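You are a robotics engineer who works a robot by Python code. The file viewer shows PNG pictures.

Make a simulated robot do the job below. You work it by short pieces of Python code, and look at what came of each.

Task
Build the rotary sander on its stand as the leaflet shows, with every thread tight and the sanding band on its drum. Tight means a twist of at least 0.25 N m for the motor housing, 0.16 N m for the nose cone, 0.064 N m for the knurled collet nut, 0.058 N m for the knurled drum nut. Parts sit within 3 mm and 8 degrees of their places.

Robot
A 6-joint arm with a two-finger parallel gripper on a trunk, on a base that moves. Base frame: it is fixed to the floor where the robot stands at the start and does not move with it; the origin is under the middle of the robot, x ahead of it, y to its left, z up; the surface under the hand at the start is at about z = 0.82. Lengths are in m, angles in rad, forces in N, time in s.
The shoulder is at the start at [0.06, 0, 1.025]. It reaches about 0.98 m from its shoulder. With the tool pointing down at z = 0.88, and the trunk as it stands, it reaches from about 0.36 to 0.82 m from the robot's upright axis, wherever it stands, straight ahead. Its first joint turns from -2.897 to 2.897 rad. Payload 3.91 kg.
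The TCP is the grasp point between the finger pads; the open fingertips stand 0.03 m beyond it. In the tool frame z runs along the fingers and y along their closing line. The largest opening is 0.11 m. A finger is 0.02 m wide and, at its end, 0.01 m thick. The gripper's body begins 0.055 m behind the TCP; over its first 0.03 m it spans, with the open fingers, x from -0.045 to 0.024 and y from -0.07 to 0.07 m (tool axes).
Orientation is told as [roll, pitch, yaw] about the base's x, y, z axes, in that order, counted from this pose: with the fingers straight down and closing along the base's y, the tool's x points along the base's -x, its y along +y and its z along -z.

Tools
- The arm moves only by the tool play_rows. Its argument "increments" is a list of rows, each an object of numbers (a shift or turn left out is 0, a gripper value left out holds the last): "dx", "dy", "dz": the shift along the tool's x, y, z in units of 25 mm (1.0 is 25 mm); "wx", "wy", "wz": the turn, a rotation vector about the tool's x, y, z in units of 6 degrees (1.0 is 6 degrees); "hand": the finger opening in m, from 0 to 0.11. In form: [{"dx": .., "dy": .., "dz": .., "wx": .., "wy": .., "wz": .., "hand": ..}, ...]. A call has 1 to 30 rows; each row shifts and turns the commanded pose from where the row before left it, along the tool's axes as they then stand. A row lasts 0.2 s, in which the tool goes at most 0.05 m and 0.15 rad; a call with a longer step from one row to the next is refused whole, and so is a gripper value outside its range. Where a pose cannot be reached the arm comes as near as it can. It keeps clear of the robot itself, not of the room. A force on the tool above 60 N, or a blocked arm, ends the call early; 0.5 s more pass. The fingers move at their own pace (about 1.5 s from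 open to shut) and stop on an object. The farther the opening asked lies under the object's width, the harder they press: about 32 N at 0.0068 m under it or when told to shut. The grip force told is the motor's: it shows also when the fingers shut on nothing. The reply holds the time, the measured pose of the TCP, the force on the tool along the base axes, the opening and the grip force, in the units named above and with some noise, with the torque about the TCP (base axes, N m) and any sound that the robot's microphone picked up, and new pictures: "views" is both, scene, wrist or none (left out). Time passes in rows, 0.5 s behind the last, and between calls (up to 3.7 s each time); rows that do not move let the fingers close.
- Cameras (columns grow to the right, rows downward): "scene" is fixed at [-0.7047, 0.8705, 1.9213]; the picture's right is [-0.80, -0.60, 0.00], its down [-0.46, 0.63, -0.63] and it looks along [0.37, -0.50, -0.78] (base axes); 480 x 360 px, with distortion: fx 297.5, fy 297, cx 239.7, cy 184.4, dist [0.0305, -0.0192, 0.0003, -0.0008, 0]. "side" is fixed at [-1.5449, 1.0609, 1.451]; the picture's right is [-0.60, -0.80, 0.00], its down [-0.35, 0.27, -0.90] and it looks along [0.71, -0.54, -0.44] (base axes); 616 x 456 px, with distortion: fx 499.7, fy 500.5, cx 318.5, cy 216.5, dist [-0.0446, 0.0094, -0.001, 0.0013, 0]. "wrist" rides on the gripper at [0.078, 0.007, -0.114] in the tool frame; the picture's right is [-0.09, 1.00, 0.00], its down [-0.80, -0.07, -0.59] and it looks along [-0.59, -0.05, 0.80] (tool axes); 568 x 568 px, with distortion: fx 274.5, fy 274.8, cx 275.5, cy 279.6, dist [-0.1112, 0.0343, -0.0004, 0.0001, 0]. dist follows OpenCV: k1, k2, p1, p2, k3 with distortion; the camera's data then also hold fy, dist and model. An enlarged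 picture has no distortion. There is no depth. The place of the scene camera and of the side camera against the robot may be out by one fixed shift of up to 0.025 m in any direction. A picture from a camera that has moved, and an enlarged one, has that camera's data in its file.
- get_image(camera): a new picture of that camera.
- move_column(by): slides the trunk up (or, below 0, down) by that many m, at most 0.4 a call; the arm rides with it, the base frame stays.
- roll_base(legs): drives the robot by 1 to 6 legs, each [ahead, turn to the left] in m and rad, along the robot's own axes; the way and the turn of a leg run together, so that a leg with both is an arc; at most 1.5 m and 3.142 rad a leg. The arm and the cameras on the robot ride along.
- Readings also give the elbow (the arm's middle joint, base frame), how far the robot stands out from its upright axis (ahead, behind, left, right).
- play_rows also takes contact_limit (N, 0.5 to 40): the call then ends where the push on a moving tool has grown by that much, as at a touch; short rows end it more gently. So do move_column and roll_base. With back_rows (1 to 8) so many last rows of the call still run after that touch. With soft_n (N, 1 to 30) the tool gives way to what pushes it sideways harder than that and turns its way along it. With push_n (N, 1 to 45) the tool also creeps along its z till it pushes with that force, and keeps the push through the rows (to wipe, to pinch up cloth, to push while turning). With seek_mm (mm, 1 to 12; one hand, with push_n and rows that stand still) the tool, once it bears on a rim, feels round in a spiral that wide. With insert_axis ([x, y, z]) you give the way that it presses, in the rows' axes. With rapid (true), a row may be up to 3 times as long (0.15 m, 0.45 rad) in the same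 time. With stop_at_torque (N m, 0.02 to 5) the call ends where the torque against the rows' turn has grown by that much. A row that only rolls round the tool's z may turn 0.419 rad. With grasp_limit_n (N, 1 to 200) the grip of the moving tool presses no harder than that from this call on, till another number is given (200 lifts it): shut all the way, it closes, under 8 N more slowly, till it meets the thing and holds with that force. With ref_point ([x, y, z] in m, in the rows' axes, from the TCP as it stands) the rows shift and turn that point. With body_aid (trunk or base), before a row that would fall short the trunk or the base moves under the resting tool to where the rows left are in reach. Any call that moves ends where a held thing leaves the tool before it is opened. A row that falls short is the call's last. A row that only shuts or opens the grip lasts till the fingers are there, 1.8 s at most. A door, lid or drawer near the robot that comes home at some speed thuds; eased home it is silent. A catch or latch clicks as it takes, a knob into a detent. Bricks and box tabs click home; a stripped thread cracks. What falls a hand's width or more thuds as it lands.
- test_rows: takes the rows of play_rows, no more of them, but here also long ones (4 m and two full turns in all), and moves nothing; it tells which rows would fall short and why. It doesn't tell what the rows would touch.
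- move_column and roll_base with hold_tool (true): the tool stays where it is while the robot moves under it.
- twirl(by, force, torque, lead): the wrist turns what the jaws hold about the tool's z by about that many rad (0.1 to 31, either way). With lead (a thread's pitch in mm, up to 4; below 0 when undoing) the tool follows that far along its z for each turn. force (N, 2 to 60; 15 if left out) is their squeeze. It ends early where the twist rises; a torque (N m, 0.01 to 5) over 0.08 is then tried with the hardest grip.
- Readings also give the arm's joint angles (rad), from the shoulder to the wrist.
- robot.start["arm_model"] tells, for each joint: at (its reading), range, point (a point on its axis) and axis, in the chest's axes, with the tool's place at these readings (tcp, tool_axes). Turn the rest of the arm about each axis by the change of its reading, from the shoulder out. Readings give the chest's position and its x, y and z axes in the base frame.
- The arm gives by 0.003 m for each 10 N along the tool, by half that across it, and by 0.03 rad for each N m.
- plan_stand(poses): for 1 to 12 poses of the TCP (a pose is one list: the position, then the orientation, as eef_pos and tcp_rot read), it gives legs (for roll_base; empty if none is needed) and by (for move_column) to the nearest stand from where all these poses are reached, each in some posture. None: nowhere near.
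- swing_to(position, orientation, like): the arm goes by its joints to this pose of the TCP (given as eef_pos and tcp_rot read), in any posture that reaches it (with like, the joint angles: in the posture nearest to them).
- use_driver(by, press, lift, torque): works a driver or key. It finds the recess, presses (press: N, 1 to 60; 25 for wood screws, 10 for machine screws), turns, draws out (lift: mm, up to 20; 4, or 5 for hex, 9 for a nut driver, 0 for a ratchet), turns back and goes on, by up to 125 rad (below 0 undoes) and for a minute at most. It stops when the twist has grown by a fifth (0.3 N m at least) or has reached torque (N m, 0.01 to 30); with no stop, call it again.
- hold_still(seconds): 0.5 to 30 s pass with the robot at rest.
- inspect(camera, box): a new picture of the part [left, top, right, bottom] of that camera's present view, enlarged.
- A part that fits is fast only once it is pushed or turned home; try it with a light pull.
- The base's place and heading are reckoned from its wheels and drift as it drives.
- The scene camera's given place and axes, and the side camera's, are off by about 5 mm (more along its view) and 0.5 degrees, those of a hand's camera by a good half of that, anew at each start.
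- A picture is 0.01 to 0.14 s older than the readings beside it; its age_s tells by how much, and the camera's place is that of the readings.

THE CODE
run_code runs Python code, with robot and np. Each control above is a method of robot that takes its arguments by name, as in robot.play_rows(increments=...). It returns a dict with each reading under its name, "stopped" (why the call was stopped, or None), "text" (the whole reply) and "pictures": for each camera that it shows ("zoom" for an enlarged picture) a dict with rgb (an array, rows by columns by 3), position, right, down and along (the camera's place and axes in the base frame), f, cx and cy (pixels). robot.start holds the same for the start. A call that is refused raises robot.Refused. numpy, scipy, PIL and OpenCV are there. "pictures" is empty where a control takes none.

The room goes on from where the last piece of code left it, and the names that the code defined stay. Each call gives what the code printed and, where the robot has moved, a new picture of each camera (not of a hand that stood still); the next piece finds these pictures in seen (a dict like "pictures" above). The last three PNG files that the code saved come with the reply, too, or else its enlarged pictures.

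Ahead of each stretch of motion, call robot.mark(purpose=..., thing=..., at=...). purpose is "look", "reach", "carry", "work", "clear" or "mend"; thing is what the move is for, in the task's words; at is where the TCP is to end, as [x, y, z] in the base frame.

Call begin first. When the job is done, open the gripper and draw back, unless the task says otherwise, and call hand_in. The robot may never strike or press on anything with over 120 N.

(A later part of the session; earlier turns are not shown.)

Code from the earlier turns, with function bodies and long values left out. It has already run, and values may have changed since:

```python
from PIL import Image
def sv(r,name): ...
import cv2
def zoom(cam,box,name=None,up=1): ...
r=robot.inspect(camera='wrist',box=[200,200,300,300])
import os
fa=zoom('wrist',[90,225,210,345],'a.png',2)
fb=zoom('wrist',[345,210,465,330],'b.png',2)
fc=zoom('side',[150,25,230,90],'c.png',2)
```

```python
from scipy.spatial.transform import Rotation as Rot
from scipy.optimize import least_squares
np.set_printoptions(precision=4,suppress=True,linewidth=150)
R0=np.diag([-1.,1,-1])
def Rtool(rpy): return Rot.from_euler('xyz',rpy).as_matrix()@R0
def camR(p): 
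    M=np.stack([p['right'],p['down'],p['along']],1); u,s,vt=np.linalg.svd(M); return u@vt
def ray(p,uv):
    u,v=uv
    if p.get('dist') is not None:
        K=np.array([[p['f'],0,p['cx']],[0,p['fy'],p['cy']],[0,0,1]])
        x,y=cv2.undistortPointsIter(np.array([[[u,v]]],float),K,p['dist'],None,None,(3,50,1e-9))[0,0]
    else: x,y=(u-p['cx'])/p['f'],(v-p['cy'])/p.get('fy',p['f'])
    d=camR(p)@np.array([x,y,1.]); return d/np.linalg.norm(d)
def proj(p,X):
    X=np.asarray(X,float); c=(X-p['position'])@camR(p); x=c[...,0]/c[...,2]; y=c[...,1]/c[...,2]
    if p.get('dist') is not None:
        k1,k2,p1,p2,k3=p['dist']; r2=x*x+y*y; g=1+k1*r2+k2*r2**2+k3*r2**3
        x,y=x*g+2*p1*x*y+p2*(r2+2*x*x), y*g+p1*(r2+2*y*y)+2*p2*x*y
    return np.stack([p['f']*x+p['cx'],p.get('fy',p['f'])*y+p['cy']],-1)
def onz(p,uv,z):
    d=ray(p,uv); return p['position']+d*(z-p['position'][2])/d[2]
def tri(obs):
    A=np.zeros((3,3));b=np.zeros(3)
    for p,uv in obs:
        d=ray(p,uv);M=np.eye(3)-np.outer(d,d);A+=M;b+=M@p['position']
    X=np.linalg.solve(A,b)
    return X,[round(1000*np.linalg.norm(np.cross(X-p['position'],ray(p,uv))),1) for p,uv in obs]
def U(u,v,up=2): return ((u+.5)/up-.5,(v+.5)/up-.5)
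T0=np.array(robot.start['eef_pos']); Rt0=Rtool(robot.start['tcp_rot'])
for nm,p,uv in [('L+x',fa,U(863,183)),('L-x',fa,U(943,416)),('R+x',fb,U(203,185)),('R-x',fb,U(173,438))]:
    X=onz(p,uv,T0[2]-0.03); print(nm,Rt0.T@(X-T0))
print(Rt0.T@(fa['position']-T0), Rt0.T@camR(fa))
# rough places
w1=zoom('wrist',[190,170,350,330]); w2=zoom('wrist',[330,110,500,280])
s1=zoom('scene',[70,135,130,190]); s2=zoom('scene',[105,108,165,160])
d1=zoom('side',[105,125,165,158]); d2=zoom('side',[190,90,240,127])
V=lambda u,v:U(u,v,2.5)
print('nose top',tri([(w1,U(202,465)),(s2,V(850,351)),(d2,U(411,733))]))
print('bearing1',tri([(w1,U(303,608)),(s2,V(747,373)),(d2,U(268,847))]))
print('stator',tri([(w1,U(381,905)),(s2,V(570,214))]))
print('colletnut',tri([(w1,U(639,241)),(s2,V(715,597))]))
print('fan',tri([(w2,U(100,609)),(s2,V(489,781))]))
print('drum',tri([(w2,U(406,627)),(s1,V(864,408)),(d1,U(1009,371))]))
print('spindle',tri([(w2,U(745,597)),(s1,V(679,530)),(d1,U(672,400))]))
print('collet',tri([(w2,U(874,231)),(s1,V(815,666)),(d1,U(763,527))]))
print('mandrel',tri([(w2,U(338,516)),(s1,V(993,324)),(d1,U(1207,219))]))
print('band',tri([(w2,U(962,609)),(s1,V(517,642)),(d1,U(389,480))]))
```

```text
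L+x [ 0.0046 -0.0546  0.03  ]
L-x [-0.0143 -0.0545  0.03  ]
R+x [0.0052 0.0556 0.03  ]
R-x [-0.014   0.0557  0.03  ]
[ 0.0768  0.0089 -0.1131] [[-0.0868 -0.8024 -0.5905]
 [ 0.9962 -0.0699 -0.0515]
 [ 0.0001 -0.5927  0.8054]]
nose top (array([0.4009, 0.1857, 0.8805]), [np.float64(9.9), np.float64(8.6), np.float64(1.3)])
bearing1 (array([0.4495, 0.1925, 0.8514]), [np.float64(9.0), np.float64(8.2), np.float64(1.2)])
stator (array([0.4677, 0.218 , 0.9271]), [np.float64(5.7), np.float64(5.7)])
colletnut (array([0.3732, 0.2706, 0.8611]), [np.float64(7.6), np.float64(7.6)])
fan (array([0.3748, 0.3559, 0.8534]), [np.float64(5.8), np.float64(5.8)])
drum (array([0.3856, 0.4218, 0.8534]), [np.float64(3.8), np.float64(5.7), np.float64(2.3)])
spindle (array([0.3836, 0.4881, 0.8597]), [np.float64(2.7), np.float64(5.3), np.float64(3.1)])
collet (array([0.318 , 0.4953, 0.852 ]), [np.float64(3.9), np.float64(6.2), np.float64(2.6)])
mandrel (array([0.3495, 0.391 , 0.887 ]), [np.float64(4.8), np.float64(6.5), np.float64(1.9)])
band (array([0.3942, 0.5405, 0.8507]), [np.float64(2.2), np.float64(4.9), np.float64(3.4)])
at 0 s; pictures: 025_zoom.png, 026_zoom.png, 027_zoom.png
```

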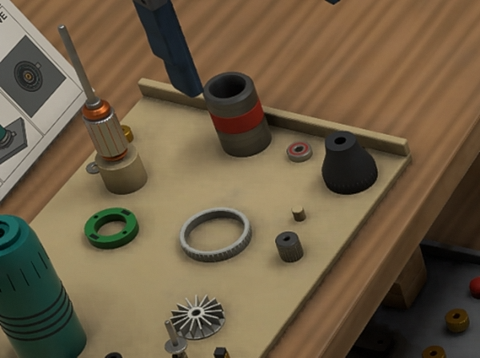

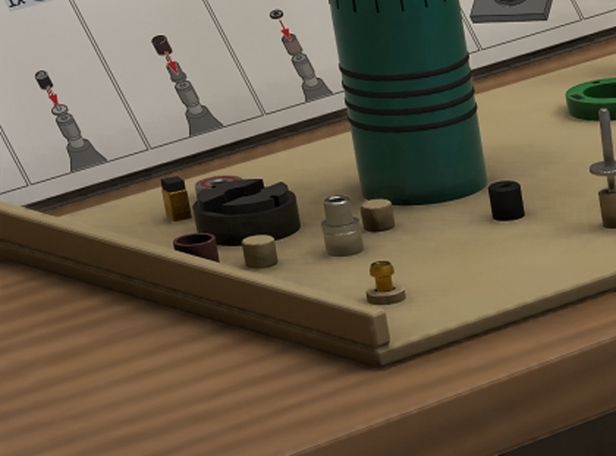

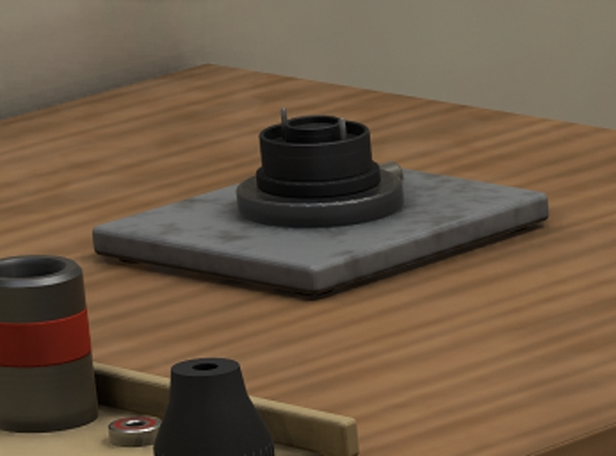

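```python
fs=zoom('scene',[108,80,162,128],'a.png',2.5)
lb=zoom('side',[135,95,172,125],'b.png',2)
lc=zoom('scene',[55,112,115,160],'c.png',2.5)
```

```text
at 0 s; pictures: a.png, b.png, c.png
```

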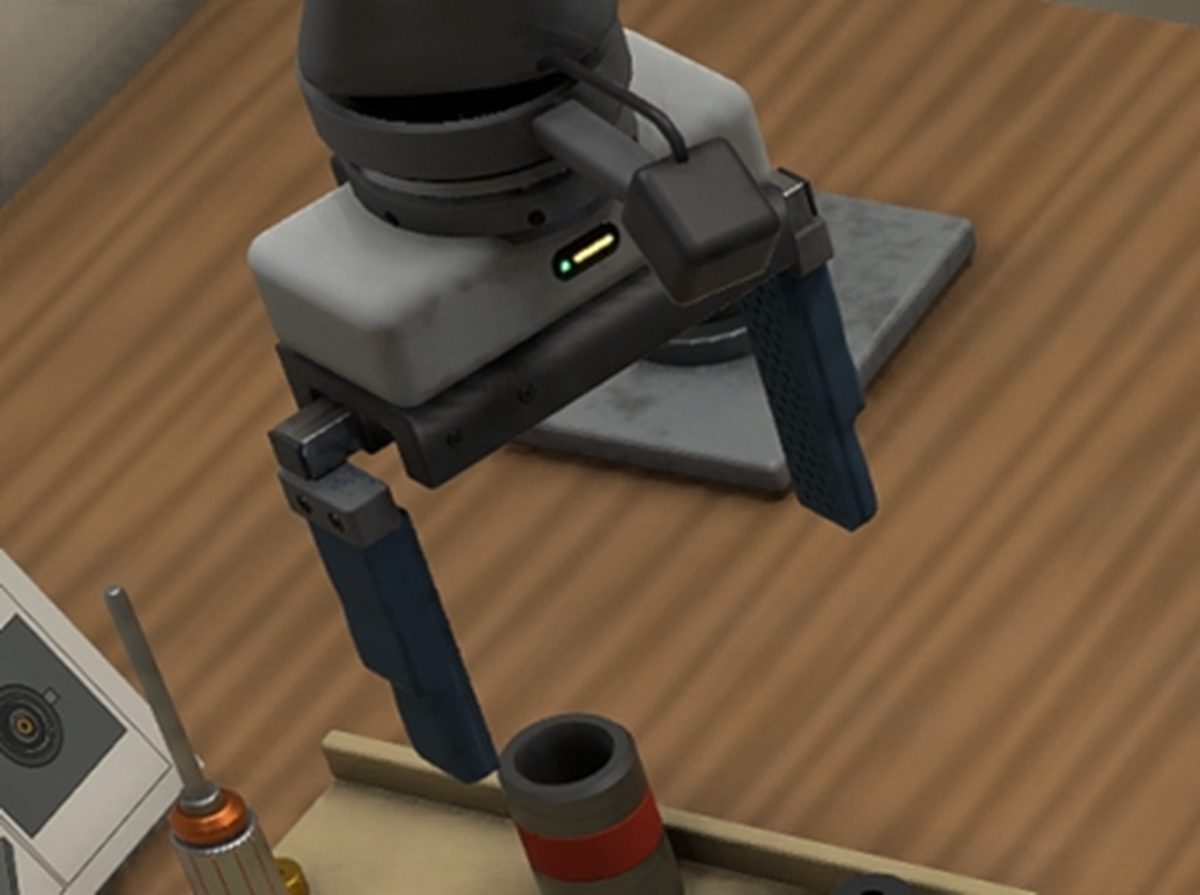

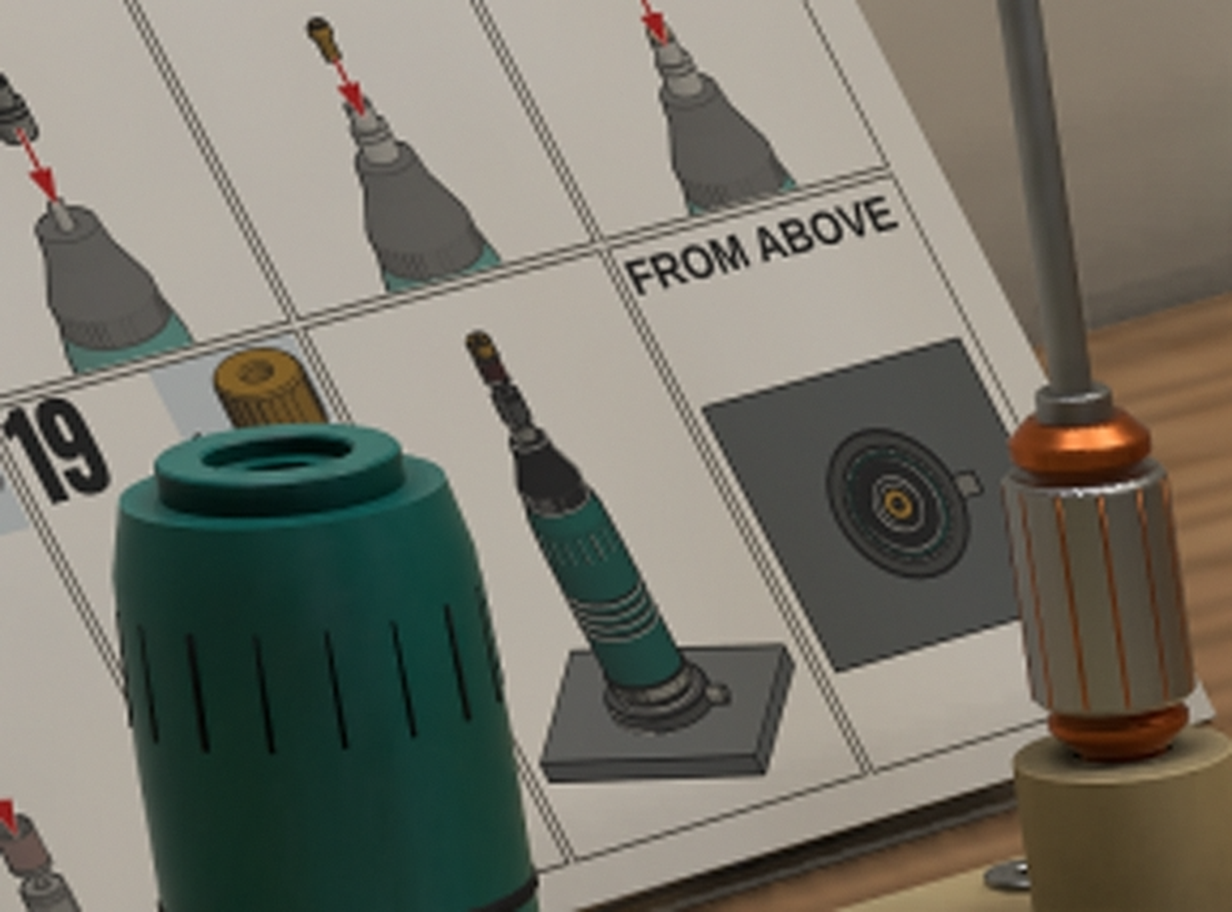

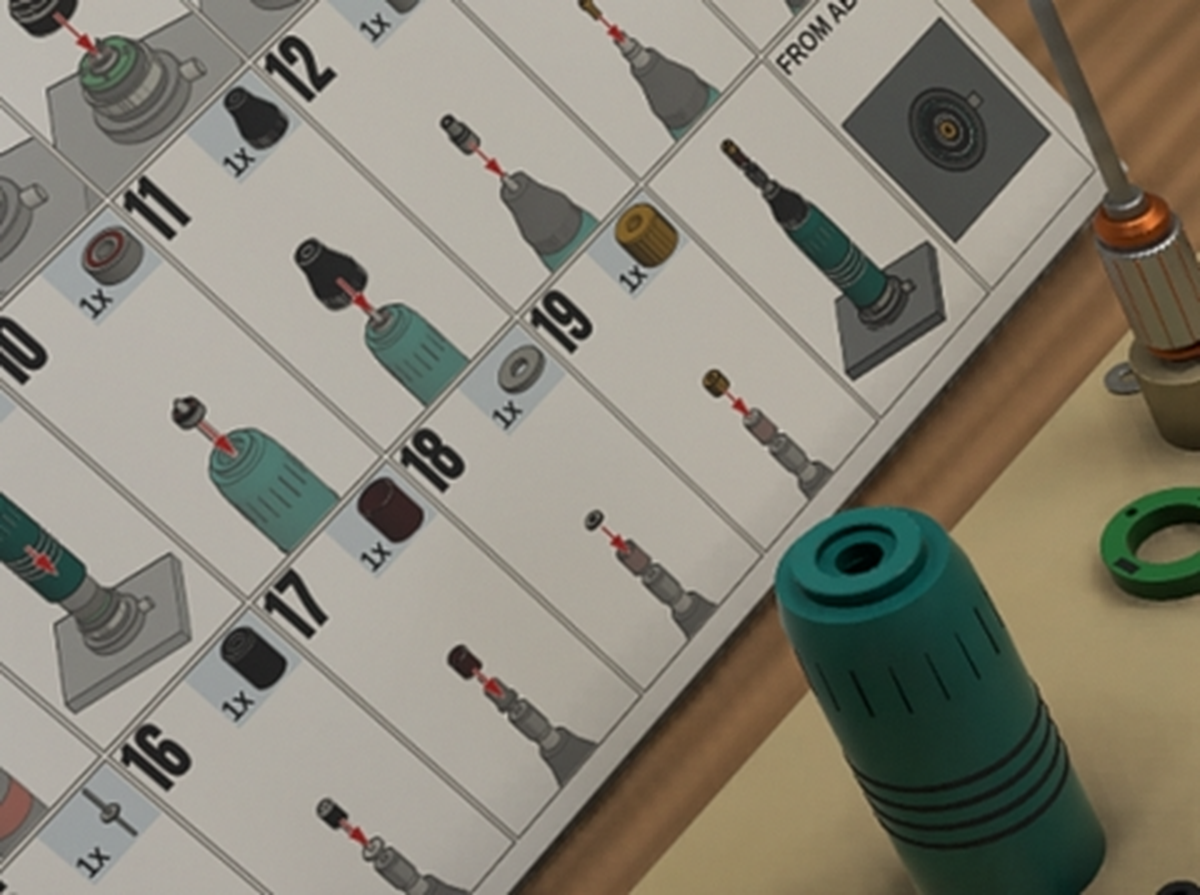

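```python
OBS=[]  # (cam, pic, name or world point, uv, sigma_px)
def add(cam,p,d,up,s=0.7):
    for k,uv in d.items(): OBS.append((cam,p,k,U(*uv,up),s))
add('wrist',w1,dict(nose=(202,465),bear1=(303,608),stator=(381,905),cnut=(639,241),pegS=(494,362),dial=(765,485),board=(961,738),bh1=(958,683),bh2=(964,793),dnut=(665,1012)),2)
add('wrist',w2,dict(fan=(100,609),drum=(406,627),spindle=(745,597),collet=(874,231),mandrel=(338,516),band=(962,609),pegA=(597,679),pegB=(863,583),brush1=(213,365),brush2=(793,905)),2)
add('scene',s2,dict(nose=(850,351),bear1=(747,373),stator=(570,214),cnut=(715,597),pegS=(743,525),dial=(537,579),board=(277,560),bh1=(312,581),bh2=(240,542),fan=(489,781),arm=(154,68)),2.5)
add('scene',s1,dict(drum=(864,408),spindle=(679,530),collet=(815,666),mandrel=(993,324),band=(517,642),pegA=(707,481),pegB=(598,614),brush1=(1118,391),brush2=(403,495),bear2=(445,445),housing=(585,107)),2.5)
add('side',d1,dict(drum=(1009,371),spindle=(672,400),collet=(763,527),mandrel=(1207,219),band=(389,480),pegA=(752,408),pegB=(516,481),brush2=(344,359)),2)
add('side',d2,dict(nose=(411,733),bear1=(268,847)),2)
add('side',lb,dict(housing=(278,455)),2)
d3=zoom('side',[100,85,240,160])
add('side',d3,dict(arm=(295,96),stator=(407,185),cnut=(402,261),dial=(356,261),board=(287,252),pegS=(422,258)),1,1.0)
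FIN=[]
def fin(cam,p,T,Rt,d,up,gap,s=1.0):
    for (sx,sy),uv in d.items(): FIN.append((cam,p,T+Rt@np.array([0.0096*sx,gap/2*sy,0.0298]),U(*uv,up),s))
fin('wrist',fa,T0,Rt0,{(1,-1):(863,183),(-1,-1):(943,416)},2,0.110,2)
fin('wrist',fb,T0,Rt0,{(1,1):(203,185),(-1,1):(173,438)},2,0.110,2)
fin('side',fc,T0,Rt0,{(1,1):(462,826),(-1,-1):(802,766),(1,-1):(833,775)},2,0.110)
fin('scene',fs,T0,Rt0,{(1,-1):(852,531),(-1,-1):(802,505),(1,1):(499,768)},2.5,0.110)
CAL={c:np.zeros(6) for c in('wrist','scene','side')}
def corr(p,d):
    q=dict(p); R=camR(p); q['position']=p['position']+R@d[:3]; R=R@Rot.from_rotvec(d[3:]).as_matrix()
    q['right'],q['down'],q['along']=R.T; return q
PT={}
def BA(verbose=True):
    names=sorted({o[2] for o in OBS}); names=[n for n in names if sum(o[2]==n for o in OBS)>1]
    for n in names:
        if n not in PT: PT[n]=tri([(corr(o[1],CAL[o[0]]),o[3]) for o in OBS if o[2]==n])[0]
    cams=list(CAL); ob=[o for o in OBS if o[2] in names]
    def res(x):
        D={c:x[6*i:6*i+6] for i,c in enumerate(cams)}; P=dict(zip(names,x[18:].reshape(-1,3))); out=[]; cache={}
        def cp(c,p):
            if id(p) not in cache: cache[id(p)]=corr(p,D[c])
            return cache[id(p)]
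        for c,p,n,uv,s in ob: out+=list((proj(cp(c,p),P[n])-uv)/s)
        for c,p,X,uv,s in FIN: out+=list((proj(cp(c,p),X)-uv)/s)
        out+=list(D['wrist'][:3]/0.003)+list(D['wrist'][3:]/0.005)
        for c in('scene','side'): out+=list(D[c][:3]/0.018)+list(D[c][3:]/0.009)
        return np.array(out)
    x0=np.concatenate([CAL[c] for c in cams]+[PT[n] for n in names])
    s=least_squares(res,x0,loss='soft_l1',x_scale=0.001)
    cov=np.linalg.inv(s.jac.T@s.jac); sd=np.sqrt(np.diag(cov))
    for i,c in enumerate(cams): CAL[c]=s.x[6*i:6*i+6]; print(c,CAL[c],sd[6*i:6*i+6])
    for i,n in enumerate(names):
        PT[n]=s.x[18+3*i:21+3*i]
        if verbose: print(n,PT[n],sd[18+3*i:21+3*i])
    r=s.fun; print('rms',np.sqrt(np.mean(r**2)))
    for i,o in enumerate(ob+FIN):
        if np.hypot(*r[2*i:2*i+2])>2.5: print('big',o[0],o[2],r[2*i:2*i+2])
BA()
for z in (0.85,0.86,0.87): print(onz(corr(d2,CAL['side']),U(625,245),z))
```

```text
wrist [-0.0008 -0.004  -0.0027 -0.0025 -0.001   0.002 ] [0.0007 0.0008 0.0004 0.0044 0.0037 0.0022]
scene [-0.0173 -0.0057  0.0274 -0.0066 -0.0027 -0.0031] [0.006  0.0058 0.0071 0.0038 0.004  0.0031]
side [-0.0138 -0.0042  0.0315 -0.0045 -0.0004  0.0009] [0.0083 0.0094 0.0108 0.0046 0.0036 0.0036]
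arm [0.5442 0.2958 0.9761] [0.003  0.0014 0.0021]
band [0.3961 0.5463 0.8436] [0.0015 0.0016 0.0019]
bear1 [0.4588 0.1958 0.8376] [0.0018 0.0011 0.0019]
bh1 [0.4905 0.3378 0.8388] [0.002  0.001  0.0022]
bh2 [0.5215 0.3398 0.8388] [0.0022 0.0011 0.0023]
board [0.5055 0.3387 0.8391] [0.0021 0.001  0.0022]
brush1 [0.3314 0.3797 0.8472] [0.0011 0.0008 0.0017]
brush2 [0.4667 0.5316 0.8466] [0.0019 0.0017 0.0021]
cnut [0.3798 0.2753 0.8477] [0.0013 0.0007 0.0017]
collet [0.3192 0.5014 0.8454] [0.0012 0.0013 0.0017]
dial [0.4377 0.297  0.8383] [0.0016 0.0009 0.002 ]
drum [0.3894 0.4279 0.8439] [0.0013 0.0011 0.0017]
fan [0.3804 0.3622 0.8413] [0.0013 0.0009 0.0018]
housing [0.4471 0.4407 0.9428] [0.0019 0.0012 0.0014]
mandrel [0.353  0.3972 0.8776] [0.001  0.0008 0.0014]
nose [0.4079 0.1898 0.8683] [0.0013 0.0009 0.0015]
pegA [0.4063 0.4733 0.841 ] [0.0014 0.0013 0.0018]
pegB [0.3893 0.5249 0.8409] [0.0015 0.0015 0.0019]
pegS [0.4051 0.2445 0.8392] [0.0014 0.0008 0.0019]
spindle [0.3861 0.4941 0.8517] [0.0014 0.0013 0.0017]
stator [0.5049 0.2097 0.8847] [0.0026 0.0012 0.0027]
rms 0.5191327091835369
big wrist brush2 [1.5734 2.2513]
[ 0.7771 -0.0342  0.85  ]
[ 0.7383 -0.0158  0.86  ]
[0.6996 0.0026 0.87  ]
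at 0 s; pictures: 031_zoom.png
```

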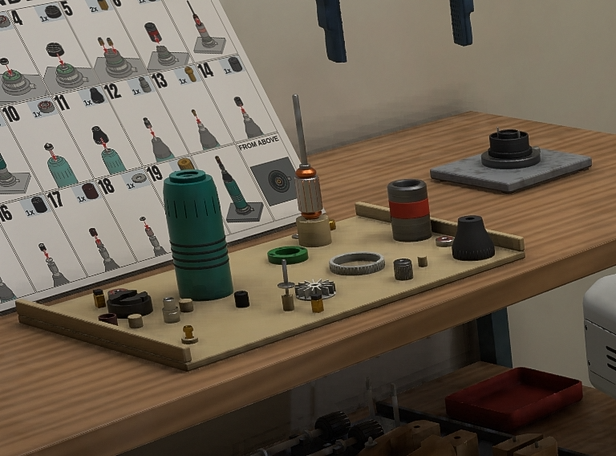

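```python
print('plate corners',tri([(corr(d2,CAL['side']),U(631,540)),(corr(fs,CAL['scene']),V(780,470))]),tri([(corr(d2,CAL['side']),U(1090,385)),(corr(fs,CAL['scene']),V(968,222))]))
LOG=[]
ST=dict(p=T0.copy(),R=Rt0.copy(),gap=0.11,r=robot.start)
def upd(r,show=True):
    ST['p']=np.array(r['eef_pos']); ST['R']=Rtool(r['tcp_rot']); ST['gap']=r['finger_gap']; ST['r']=r; LOG.append({k:v for k,v in r.items() if k!='pictures'})
    if show:
        print('t',r['time'],'pos',r['eef_pos'],'rot',r['tcp_rot'],'F',r['wrist_force'],'T',r['ft_torque'],'gap',r['finger_gap'],'grip',r['grip_force'],'stop',r['stopped'])
        known=('time','eef_pos','tcp_rot','wrist_force','ft_torque','finger_gap','grip_force','joint angles','elbow','trunk travel left (down, up)','robot x, y, heading','stands out','chest position','chest axes')
        for l in r['text'].split('\n'):
            if l.split(':')[0] not in known: print('  >>',l)
    return r
def rounded(P,rad):
    P=[np.array(p,float) for p in P]; out=[P[0]]
    for i in range(1,len(P)-1):
        a,b,c=P[i-1],P[i],P[i+1]; l1,l2=np.linalg.norm(b-a),np.linalg.norm(c-b)
        if min(l1,l2)<1e-6: continue
        A=b+(a-b)/l1*min(rad,l1*0.5); C=b+(c-b)/l2*min(rad,l2*0.5)
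        for t in np.linspace(0,1,12): out.append((1-t)**2*A+2*t*(1-t)*b+t*t*C)
    out.append(P[-1]); return np.array(out)
def mkrows(p0,Rs,poses,hands=None):
    rows=[];p,R=p0,Rs
    for i,(q,Q) in enumerate(poses):
        d=R.T@(q-p)/0.025; w=Rot.from_matrix(R.T@Q).as_rotvec()/np.radians(6)
        row=dict(dx=d[0],dy=d[1],dz=d[2],wx=w[0],wy=w[1],wz=w[2]); row={k:float(v) for k,v in row.items()}
        if hands is not None and hands[i] is not None: row['hand']=float(hands[i])
        rows.append(row); p,R=q,Q
    return rows
def plan(wps,yaw=None,hand=None,v=0.2,rad=0.04,rp=(0,0),turn=(0,1),hand_at=0,p0=None,Rs=None,nmin=2):
    p0=ST['p'] if p0 is None else p0; Rs=ST['R'] if Rs is None else Rs
    C=rounded([p0]+list(wps),rad); s=np.r_[0,np.cumsum(np.linalg.norm(np.diff(C,axis=0),axis=1))]
    e0=Rot.from_matrix(Rs@R0).as_euler('xyz'); e1=np.array([rp[0],rp[1],e0[2] if yaw is None else yaw])
    for N in range(nmin,31):
        t=np.arange(N+1)/N; a=0.25; u=np.where(t<a,t*t/(2*a),np.where(t>1-a,1-a-(1-t)**2/(2*a),t-a/2))/(1-a)
        f=np.clip((u-turn[0])/(turn[1]-turn[0]),0,1)
        if np.diff(u).max()*s[-1]<=v*0.2 and np.diff(f).max()*np.linalg.norm(e1-e0)<=0.14: break
    poses=[(np.array([np.interp(ui*s[-1],s,C[:,k]) for k in range(3)]),Rtool(e0+(e1-e0)*fi)) for ui,fi in zip(u[1:],f[1:])]
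    hands=[hand if ui>=hand_at else None for ui in u[1:]]
    return mkrows(p0,Rs,poses,hands)
def go(wps,yaw=None,hand=None,v=0.2,rad=0.04,rp=(0,0),turn=(0,1),hand_at=0,extra=(),nmin=2,**kw):
    rows=plan(wps,yaw,hand,v,rad,rp,turn,hand_at,nmin=nmin)+list(extra)
    return upd(robot.play_rows(increments=rows,**kw))
tg=[0.4377,0.297,0.925]
robot.mark(purpose='reach',thing='speed dial ring',at=[0.4377,0.297,0.863])
r=go([[0.42,0.293,0.99],tg],yaw=np.radians(30),hand=0.068,views='wrist')
p=r['pictures']['wrist']; print(ST['R'].T@(p['position']-ST['p']),ST['R'].T@camR(p)); print(r['text'])
```

```text
plate corners (array([0.6122, 0.0487, 0.8367]), [np.float64(0.1), np.float64(0.1)]) (array([ 0.6595, -0.0755,  0.8381]), [np.float64(0.6), np.float64(0.6)])
t 1.8 pos [0.4372, 0.2966, 0.9223] rot [0.005, -0.001, 0.521] F [-0.1, -0.1, 0.6] T [-0.02, 0.02, -0.01] gap 0.0682 grip 0.1 stop None
  >> joints allow a turn about the tool's z of: [2.793, -3.142]
[ 0.0763  0.0072 -0.1144] [[-0.0866 -0.8013 -0.592 ]
 [ 0.9962 -0.0693 -0.052 ]
 [ 0.0007 -0.5943  0.8043]]
time: 1.8
eef_pos: [0.4372, 0.2966, 0.9223]
tcp_rot: [0.005, -0.001, 0.521]
wrist_force: [-0.1, -0.1, 0.6]
ft_torque: [-0.02, 0.02, -0.01]
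finger_gap: 0.0682
grip_force: 0.1
joint angles: [-0.663, 0.426, 0.0, 1.969, 0.007, 0.745, 0.136]
elbow: [0.2195, 0.1273, 1.3754]
joints allow a turn about the tool's z of: [2.793, -3.142]
trunk travel left (down, up): [-0.45, 0.16]
robot x, y, heading: [0.0005, -0.0013, 0.003]
stands out: [0.497, 0.26, 0.356, 0.263]
chest position: [0.0, -0.0004, 1.0245]
chest axes: [[1.0, 0.0, 0.0], [0.0, 1.0, -0.0001], [0.0, 0.0001, 1.0]]
at 2 s; pictures: scene, wrist, side
```

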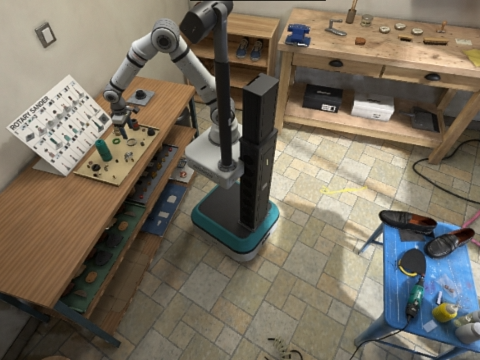

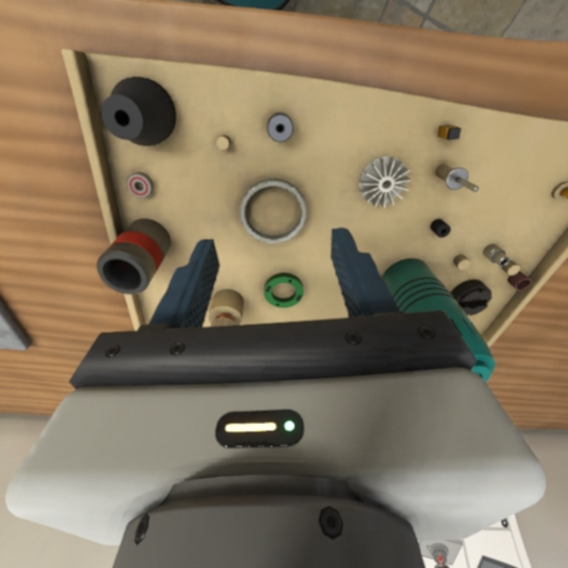

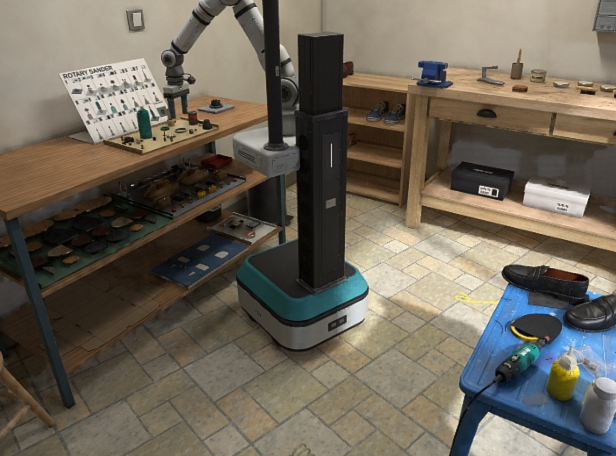

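```python
print(p['position'],p['along'],p['right'])
q=seen['wrist']; print(q['position'],q['along'],q['right'])
for i in range(4):
    r=robot.hold_still(seconds=0.5); upd(r)
    q=robot.get_image(camera='wrist')['pictures']['wrist']; print('   ',q['position'],q['along'],q['right'],r['joint angles'],r['chest position'], ST['R'].T@(q['position']-ST['p']))
```

```text
[0.3676 0.2643 1.0367] [ 0.538   0.2534 -0.8039] [-0.4207  0.9071  0.0044]
[0.3676 0.2643 1.0367] [ 0.538   0.2534 -0.8039] [-0.4207  0.9071  0.0044]
t 2.3 pos [0.4373, 0.2967, 0.922] rot [0.003, -0.003, 0.52] F [0.1, -0.8, 0.3] T [-0.01, 0.0, -0.01] gap 0.0682 grip 0.1 stop None
  >> mean force: [0.4, -0.01, -0.13]
    [0.3676 0.2644 1.0363] [ 0.539   0.2528 -0.8034] [-0.4195  0.9077  0.0041] [-0.663, 0.426, 0.0, 1.969, 0.005, 0.744, 0.138] [0.0001, -0.0004, 1.0244] [ 0.0762  0.0069 -0.1145]
t 2.8 pos [0.4373, 0.2967, 0.9221] rot [0.003, -0.003, 0.52] F [0.5, -0.2, 0.0] T [0.02, -0.01, 0.04] gap 0.0682 grip 0.0 stop None
  >> mean force: [-0.23, 0.2, -0.25]
    [0.3675 0.2644 1.0364] [ 0.5391  0.2526 -0.8034] [-0.4193  0.9078  0.0041] [-0.663, 0.424, 0.0, 1.969, 0.005, 0.745, 0.14] [0.0001, -0.0004, 1.0244] [ 0.0763  0.007  -0.1145]
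t 3.3 pos [0.4373, 0.2967, 0.9221] rot [0.005, -0.003, 0.52] F [-0.1, -0.5, -0.5] T [0.0, 0.01, 0.04] gap 0.0682 grip 0.1 stop None
  >> mean force: [0.47, -0.04, 0.19]
    [0.3675 0.2644 1.0364] [ 0.5391  0.2526 -0.8034] [-0.4192  0.9078  0.0041] [-0.663, 0.424, 0.0, 1.969, 0.005, 0.745, 0.14] [0.0001, -0.0004, 1.0244] [ 0.0763  0.0072 -0.1145]
t 3.8 pos [0.4373, 0.2967, 0.9221] rot [0.005, -0.003, 0.52] F [-1.0, 0.0, 0.4] T [0.0, 0.02, 0.04] gap 0.0682 grip 0.1 stop None
  >> mean force: [0.38, -0.03, 0.08]
    [0.3675 0.2644 1.0364] [ 0.5391  0.2526 -0.8034] [-0.4192  0.9078  0.0041] [-0.663, 0.424, 0.0, 1.969, 0.005, 0.745, 0.14] [0.0001, -0.0004, 1.0244] [ 0.0763  0.0072 -0.1145]
at 4 s; pictures: scene, wrist, side
```

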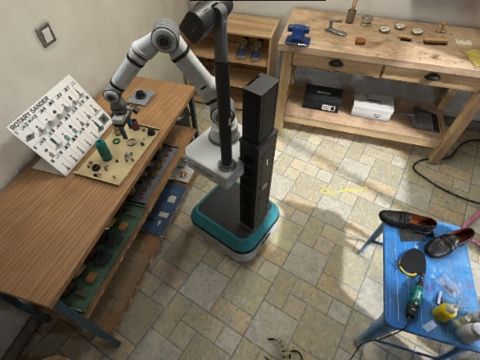

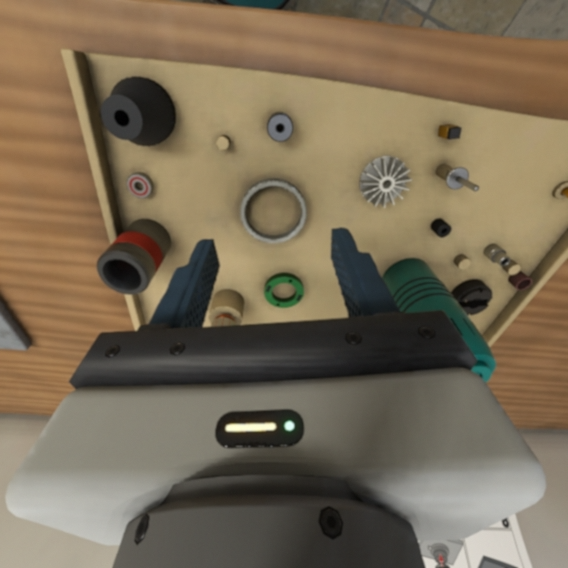

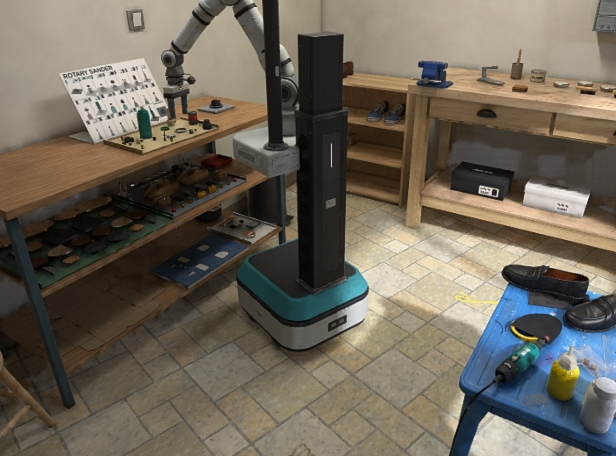

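```python
RC=R0.T@camR(robot.start['pictures']['wrist']); PC=np.array([0.078,0.00688,-0.114])
def toolpose(p):
    R=camR(p)@RC.T; return p['position']-R@PC,R
def cur():
    p=robot.get_image(camera='wrist')['pictures']['wrist']; ST['pic']=p; ST['p'],ST['R']=toolpose(p); return ST['p'],ST['R']
def rpy(R): return Rot.from_matrix(R@R0).as_euler('xyz')
print(cur()[0],rpy(ST['R']))
def C(p,cam='wrist'): return corr(p,CAL[cam])
BASEPIC={c:robot.start['pictures'][c] for c in('scene','side')}
def zat(X,cam='wrist',half=None,name=None,up=1):
    b=ST['pic'] if cam=='wrist' else BASEPIC[cam]
    H,W=b['rgb'].shape[:2]; u,v=proj(C(b,cam),X)
    hw=half or W/12; hh=hw*H/W
    u=np.clip(u,hw,W-hw); v=np.clip(v,hh,H-hh)
    return zoom(cam,[round(u-hw),round(v-hh),round(u+hw),round(v+hh)],name,up)
wa=zoom('wrist',[85,70,325,310],'a.png',2)
wb=zoom('wrist',[335,110,555,330],'b.png',2)
sc=zoom('scene',[118,78,165,113],'c.png',2.5)
```

```text
[0.4386 0.2978 0.9226] [ 0.0039 -0.0026  0.5205]
at 4 s; pictures: a.png, b.png, c.png
```

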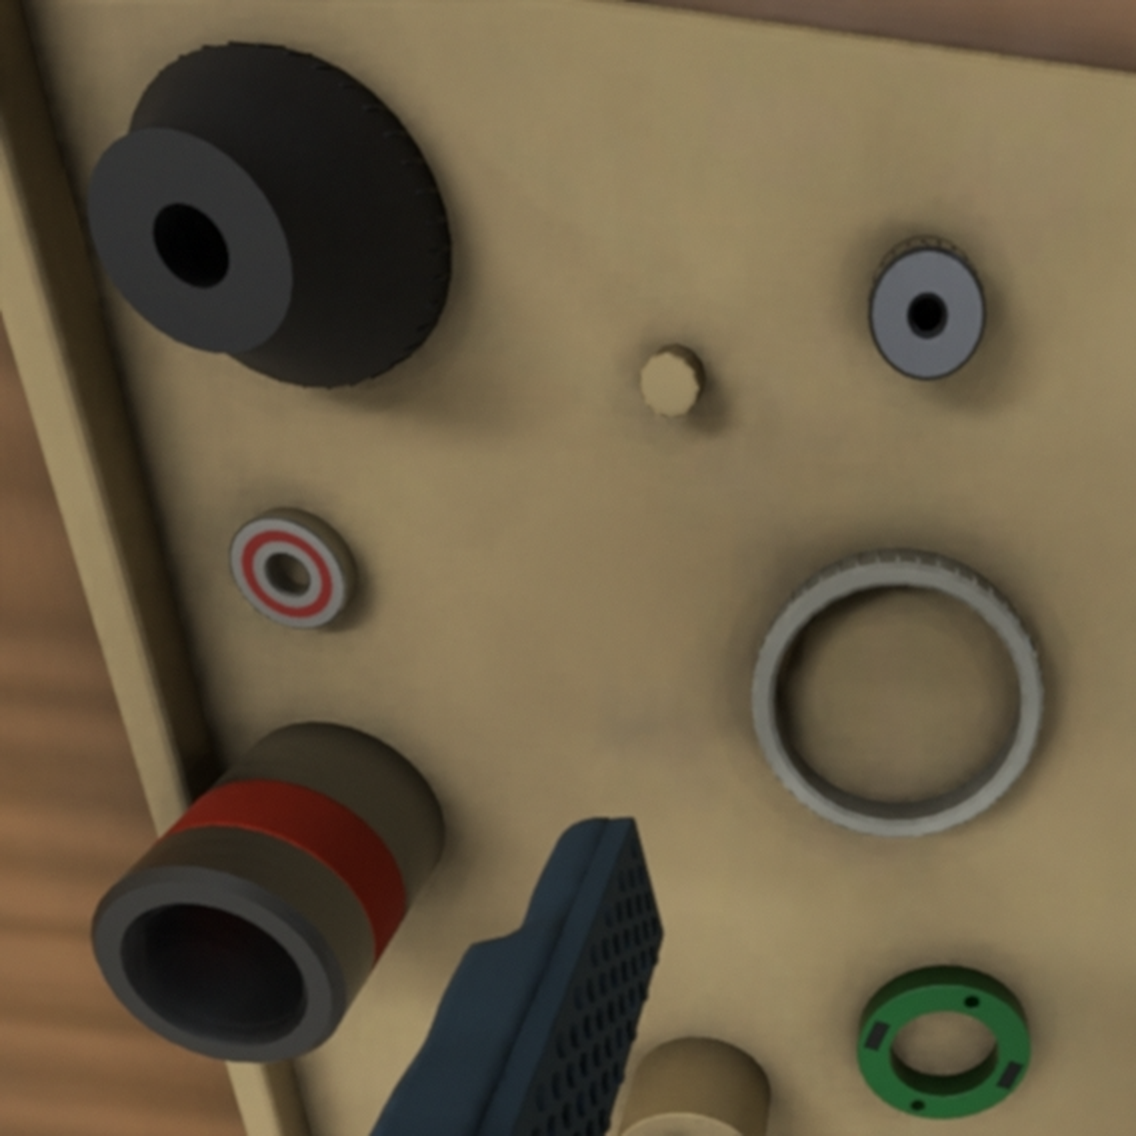

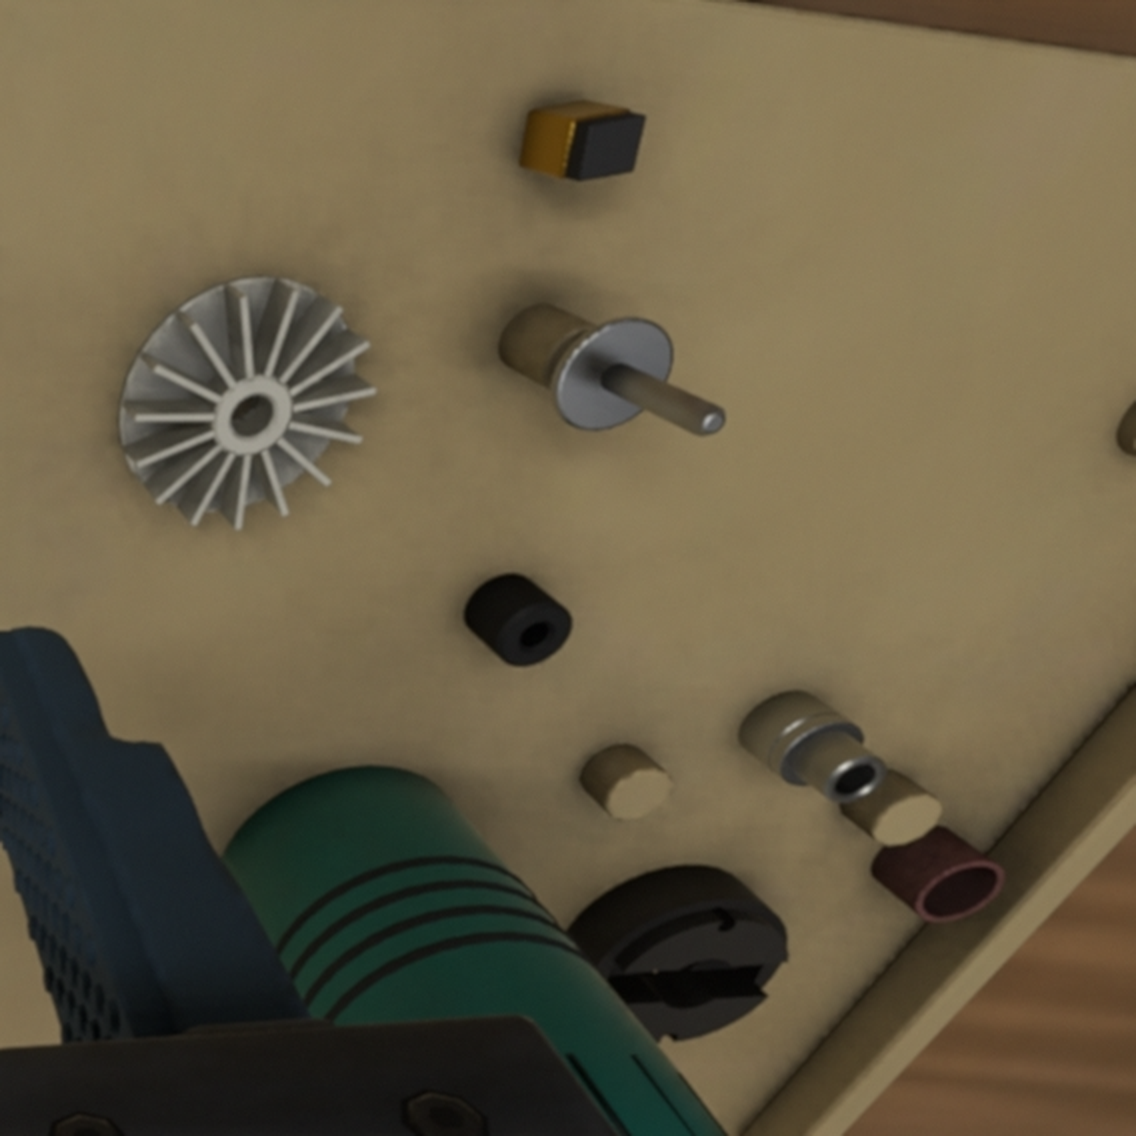

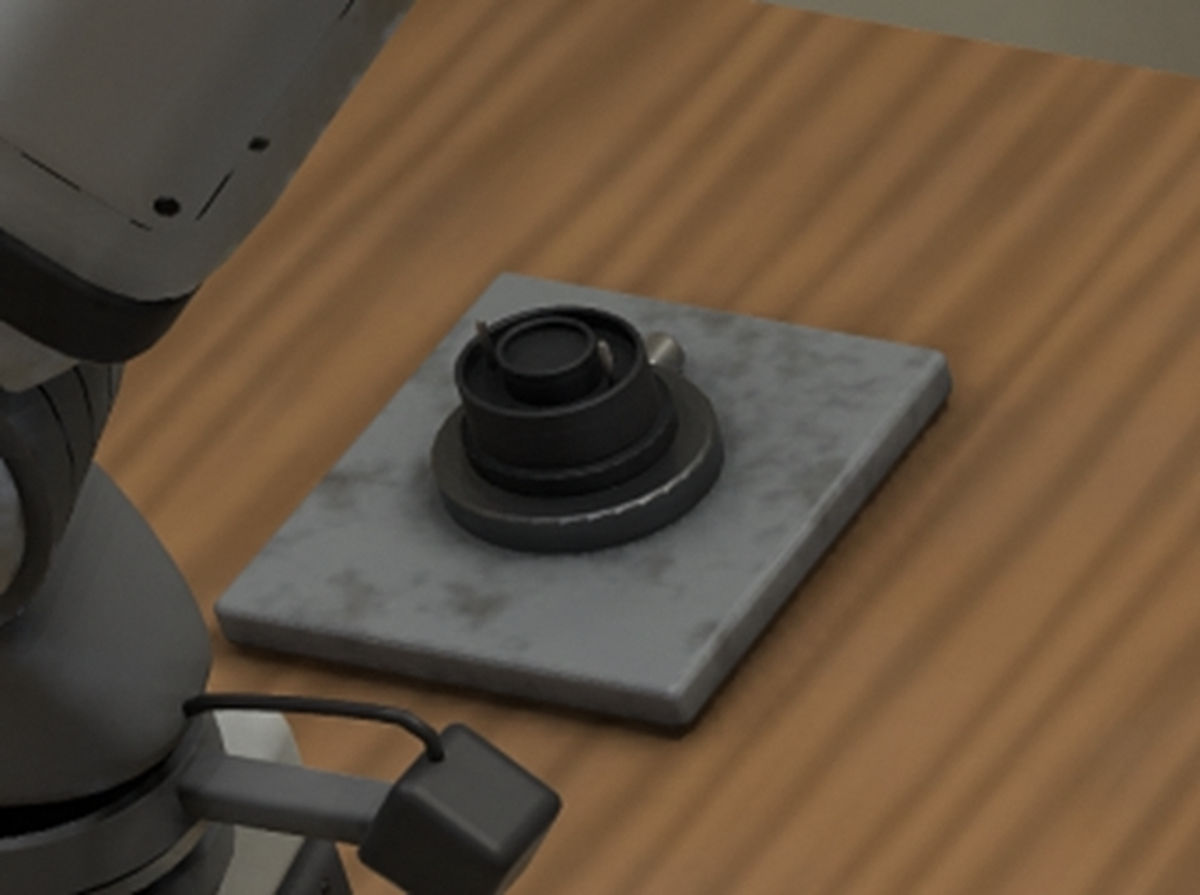

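```python
from scipy.ndimage import map_coordinates, gaussian_filter
def circ(c,r,ang): return np.stack([c[0]+r*np.cos(ang),c[1]+r*np.sin(ang),np.full(len(ang),c[2])],1)
def onzs(p,uv,z):
    d=np.c_[(uv[:,0]-p['cx'])/p['f'],(uv[:,1]-p['cy'])/p['f'],np.ones(len(uv))]@camR(p).T
    return p['position']+d*((z-p['position'][2])/d[:,2])[:,None]
def fitcirc(p,c,r,cam='wrist',search=(0.0012,0.0005,0.0003),arcs=None,sign=0,fixr=False,n=90,chan=None,blur=0.8):
    """horizontal circle at height c[2]; sign +1: brighter outside; arcs in degrees (base frame)"""
    q=C(p,cam); im=p['rgb'].astype(float)
    im=np.stack([gaussian_filter(im[...,k],blur) for k in range(3)],-1)
    if chan is not None: im=(im@np.array(chan,float))[...,None]
    elif sign: im=im.mean(-1,keepdims=True)
    ang=np.linspace(0,2*np.pi,n,endpoint=False) if arcs is None else np.concatenate([np.radians(np.arange(a,b,360/n)) for a,b in arcs])
    c=np.array(c,float)
    for s in search:
        dr=np.linspace(-s,s,41); uv=np.stack([proj(q,circ(c,r+d,ang)) for d in dr],1)
        val=np.stack([map_coordinates(im[...,k],[uv[...,1],uv[...,0]],order=3 if s<0.0006 else 1,mode='nearest') for k in range(im.shape[-1])],-1)
        g=np.gradient(val,axis=1); g=g[...,0]*sign if sign else np.linalg.norm(g,axis=-1)
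        i=np.argmax(g[:,1:-1],1)+1; k=np.arange(len(ang)); a,b,d=g[k,i-1],g[k,i],g[k,i+1]
        off=np.clip(0.5*(a-d)/np.where(abs(a-2*b+d)<1e-9,-1,a-2*b+d),-1,1); rr=r+dr[i]+off*(dr[1]-dr[0])
        ok=(b>=a)&(b>=d)&(b>0.15*np.median(b))
        E=np.c_[c[0]+rr*np.cos(ang),c[1]+rr*np.sin(ang)][ok]
        f=lambda x:np.hypot(E[:,0]-x[0],E[:,1]-x[1])-(r if fixr else x[2])
        x=least_squares(f,[c[0],c[1],r],loss='cauchy',f_scale=s/8,x_scale=1e-3).x; e=f(x); c[:2]=x[:2]
        if not fixr: r=x[2]
    return dict(c=c,r=r,mad=np.median(abs(e)),frac=ok.mean(),uv=proj(q,c),E=proj(q,np.c_[E,np.full(len(E),c[2])]),p=p,q=q)
def show(p,name,fits=(),circles=(),pts=(),cam='wrist',up=2,gamma=1.0):
    im=(255*(p['rgb']/255.)**gamma).astype(np.uint8); im=cv2.resize(im,None,fx=up,fy=up,interpolation=cv2.INTER_CUBIC); q=C(p,cam)
    S=lambda uv:tuple(int(round(((t+.5)*up-.5)*16)) for t in uv)
    for f in fits:
        for e in f['E']: cv2.circle(im,S(e),16,(255,255,0),-1,cv2.LINE_AA,4)
        cv2.circle(im,S(f['uv']),32,(255,0,255),-1,cv2.LINE_AA,4)
    cols=[(0,255,255),(255,80,80),(80,255,80),(255,160,0),(255,0,255),(255,255,255)]
    for j,(c,r) in enumerate(circles):
        for e in proj(q,circ(c,r,np.linspace(0,2*np.pi,48,endpoint=False))): cv2.circle(im,S(e),18,cols[j%6],-1,cv2.LINE_AA,4)
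    for X in pts: cv2.circle(im,S(proj(q,X)),36,(255,0,0),-1,cv2.LINE_AA,4)
    if name: Image.fromarray(im).save(name)
    return im
def pf(n,f): print(n,f['c'],'d %.2f mad %.3f frac %.2f'%(2000*f['r'],1000*f['mad'],f['frac']))
SPEC=dict(nose=(0.004,dict(sign=1)),bear1=(0.006,dict(sign=-1,chan=(1,-.5,-.5))),cnut=(0.0075,dict(sign=-1,chan=(-1,0,1))),dial=(0.0245,dict(sign=-1,chan=(0,0,1))),
          fan=(0.0027,dict(sign=1)),stator=(0.0122,dict(sign=1)),drum=(0.002,dict(sign=1)),spindle=(0.0027,dict(sign=1)))
man={'a':dict(nose=(191,245),bear1=(286,573),cnut=(927,315),dial=(898,700),stator=(212,972),pegS=(670,384),board=(944,1052),bh1=(971,1001),bh2=(917,1105)),
     'b':dict(fan=(252,415),drum=(535,633),spindle=(854,779),mandrel=(712,421),band=(959,890),pegA=(638,793),pegB=(906,819),brush1=(608,147))}
add('wrist',wa,man['a'],2); add('wrist',wb,man['b'],2)
add('scene',sc,dict(pinF=(481,325),pinN=(604,343),boss=(546,345)),2.5)
add('side',d2,dict(pinF=(567,217),pinN=(684,238),boss=(626,242)),2)
FIN[:]=[(c,p,X+toolpose(robot.start['pictures']['wrist'])[0]-T0,uv,s) for c,p,X,uv,s in FIN]
fin('wrist',wa,*toolpose(wa),{(1,-1):(633,818),(-1,-1):(663,935)},2,0.068,2)
BA(False)
F={}
for i,o in enumerate(OBS):
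    if o[0]=='wrist' and o[2] in SPEC:
        r0,kw=SPEC[o[2]]; f=fitcirc(o[1],onz(C(o[1]),o[3],PT[o[2]][2]),r0,**kw); pf(o[2],f); print('    shift',f['uv']-o[3]); F.setdefault(id(o[1]),[]).append((i,f))
show(w1,'a.png',[f for i,f in F[id(w1)]]); show(wa,'b.png',[f for i,f in F[id(wa)]]); show(wb,'c.png',[f for i,f in F[id(wb)]]);
```

```text
wrist [ 0.0015 -0.0041 -0.0017 -0.0047 -0.0012  0.0026] [0.0003 0.0002 0.0004 0.0009 0.001  0.0021]
scene [-0.0128 -0.003   0.0048 -0.009  -0.0022 -0.0041] [0.0036 0.0041 0.003  0.0026 0.0022 0.002 ]
side [-0.005  -0.0041 -0.004  -0.0089 -0.001  -0.0028] [0.0054 0.0073 0.004  0.0034 0.0023 0.0021]
rms 0.6688422070914557
big wrist stator [-2.7328  0.2211]
big wrist brush2 [1.1501 2.249 ]
big wrist dial [-0.0024  2.6026]
big side [0.3233 0.3296 1.0482] [ 2.6955 -1.6311]
big scene [0.3233 0.3296 1.0482] [ 2.9128 -0.9215]
nose [0.412  0.1905 0.8624] d 8.49 mad 0.016 frac 1.00
    shift [-0.1269  0.2456]
bear1 [0.4642 0.1962 0.8308] d 14.59 mad 0.027 frac 1.00
    shift [-0.1543  0.353 ]
stator [0.5106 0.2111 0.8785] d 24.96 mad 0.047 frac 0.36
    shift [ 0.8864 -0.9606]
cnut [0.3832 0.2773 0.8415] d 16.41 mad 0.027 frac 1.00
    shift [-0.1316 -0.2636]
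dial [0.4429 0.2994 0.8319] d 51.88 mad 0.073 frac 0.94
    shift [-0.0773  1.3065]
fan [0.3842 0.3656 0.8347] d 6.42 mad 0.029 frac 1.00
    shift [-0.1206  0.1762]
drum [0.3935 0.4325 0.8375] d 4.66 mad 0.036 frac 0.84
    shift [0.146  0.7185]
spindle [0.39   0.5001 0.8454] d 6.94 mad 0.036 frac 0.76
    shift [0.7046 0.2208]
nose [0.4121 0.1907 0.8624] d 8.70 mad 0.019 frac 1.00
    shift [-0.0821  0.4685]
bear1 [0.4642 0.1963 0.8308] d 14.46 mad 0.015 frac 1.00
    shift [0.3726 0.8053]
cnut [0.3834 0.2773 0.8415] d 16.36 mad 0.052 frac 1.00
    shift [-0.1328 -0.2244]
dial [0.4428 0.2995 0.8319] d 52.11 mad 0.053 frac 0.92
    shift [-0.6392  4.1165]
stator [0.5121 0.2102 0.8785] d 28.36 mad 0.028 frac 0.89
    shift [1.4319 2.7838]
fan [0.3843 0.3656 0.8347] d 6.48 mad 0.025 frac 1.00
    shift [-0.1937  0.2775]
drum [0.3936 0.4324 0.8375] d 4.46 mad 0.035 frac 0.97
    shift [-0.6734  0.7351]
spindle [0.3898 0.4999 0.8454] d 6.34 mad 0.061 frac 1.00
    shift [0.0791 0.0121]
at 4 s; pictures: a.png, b.png, c.png
```

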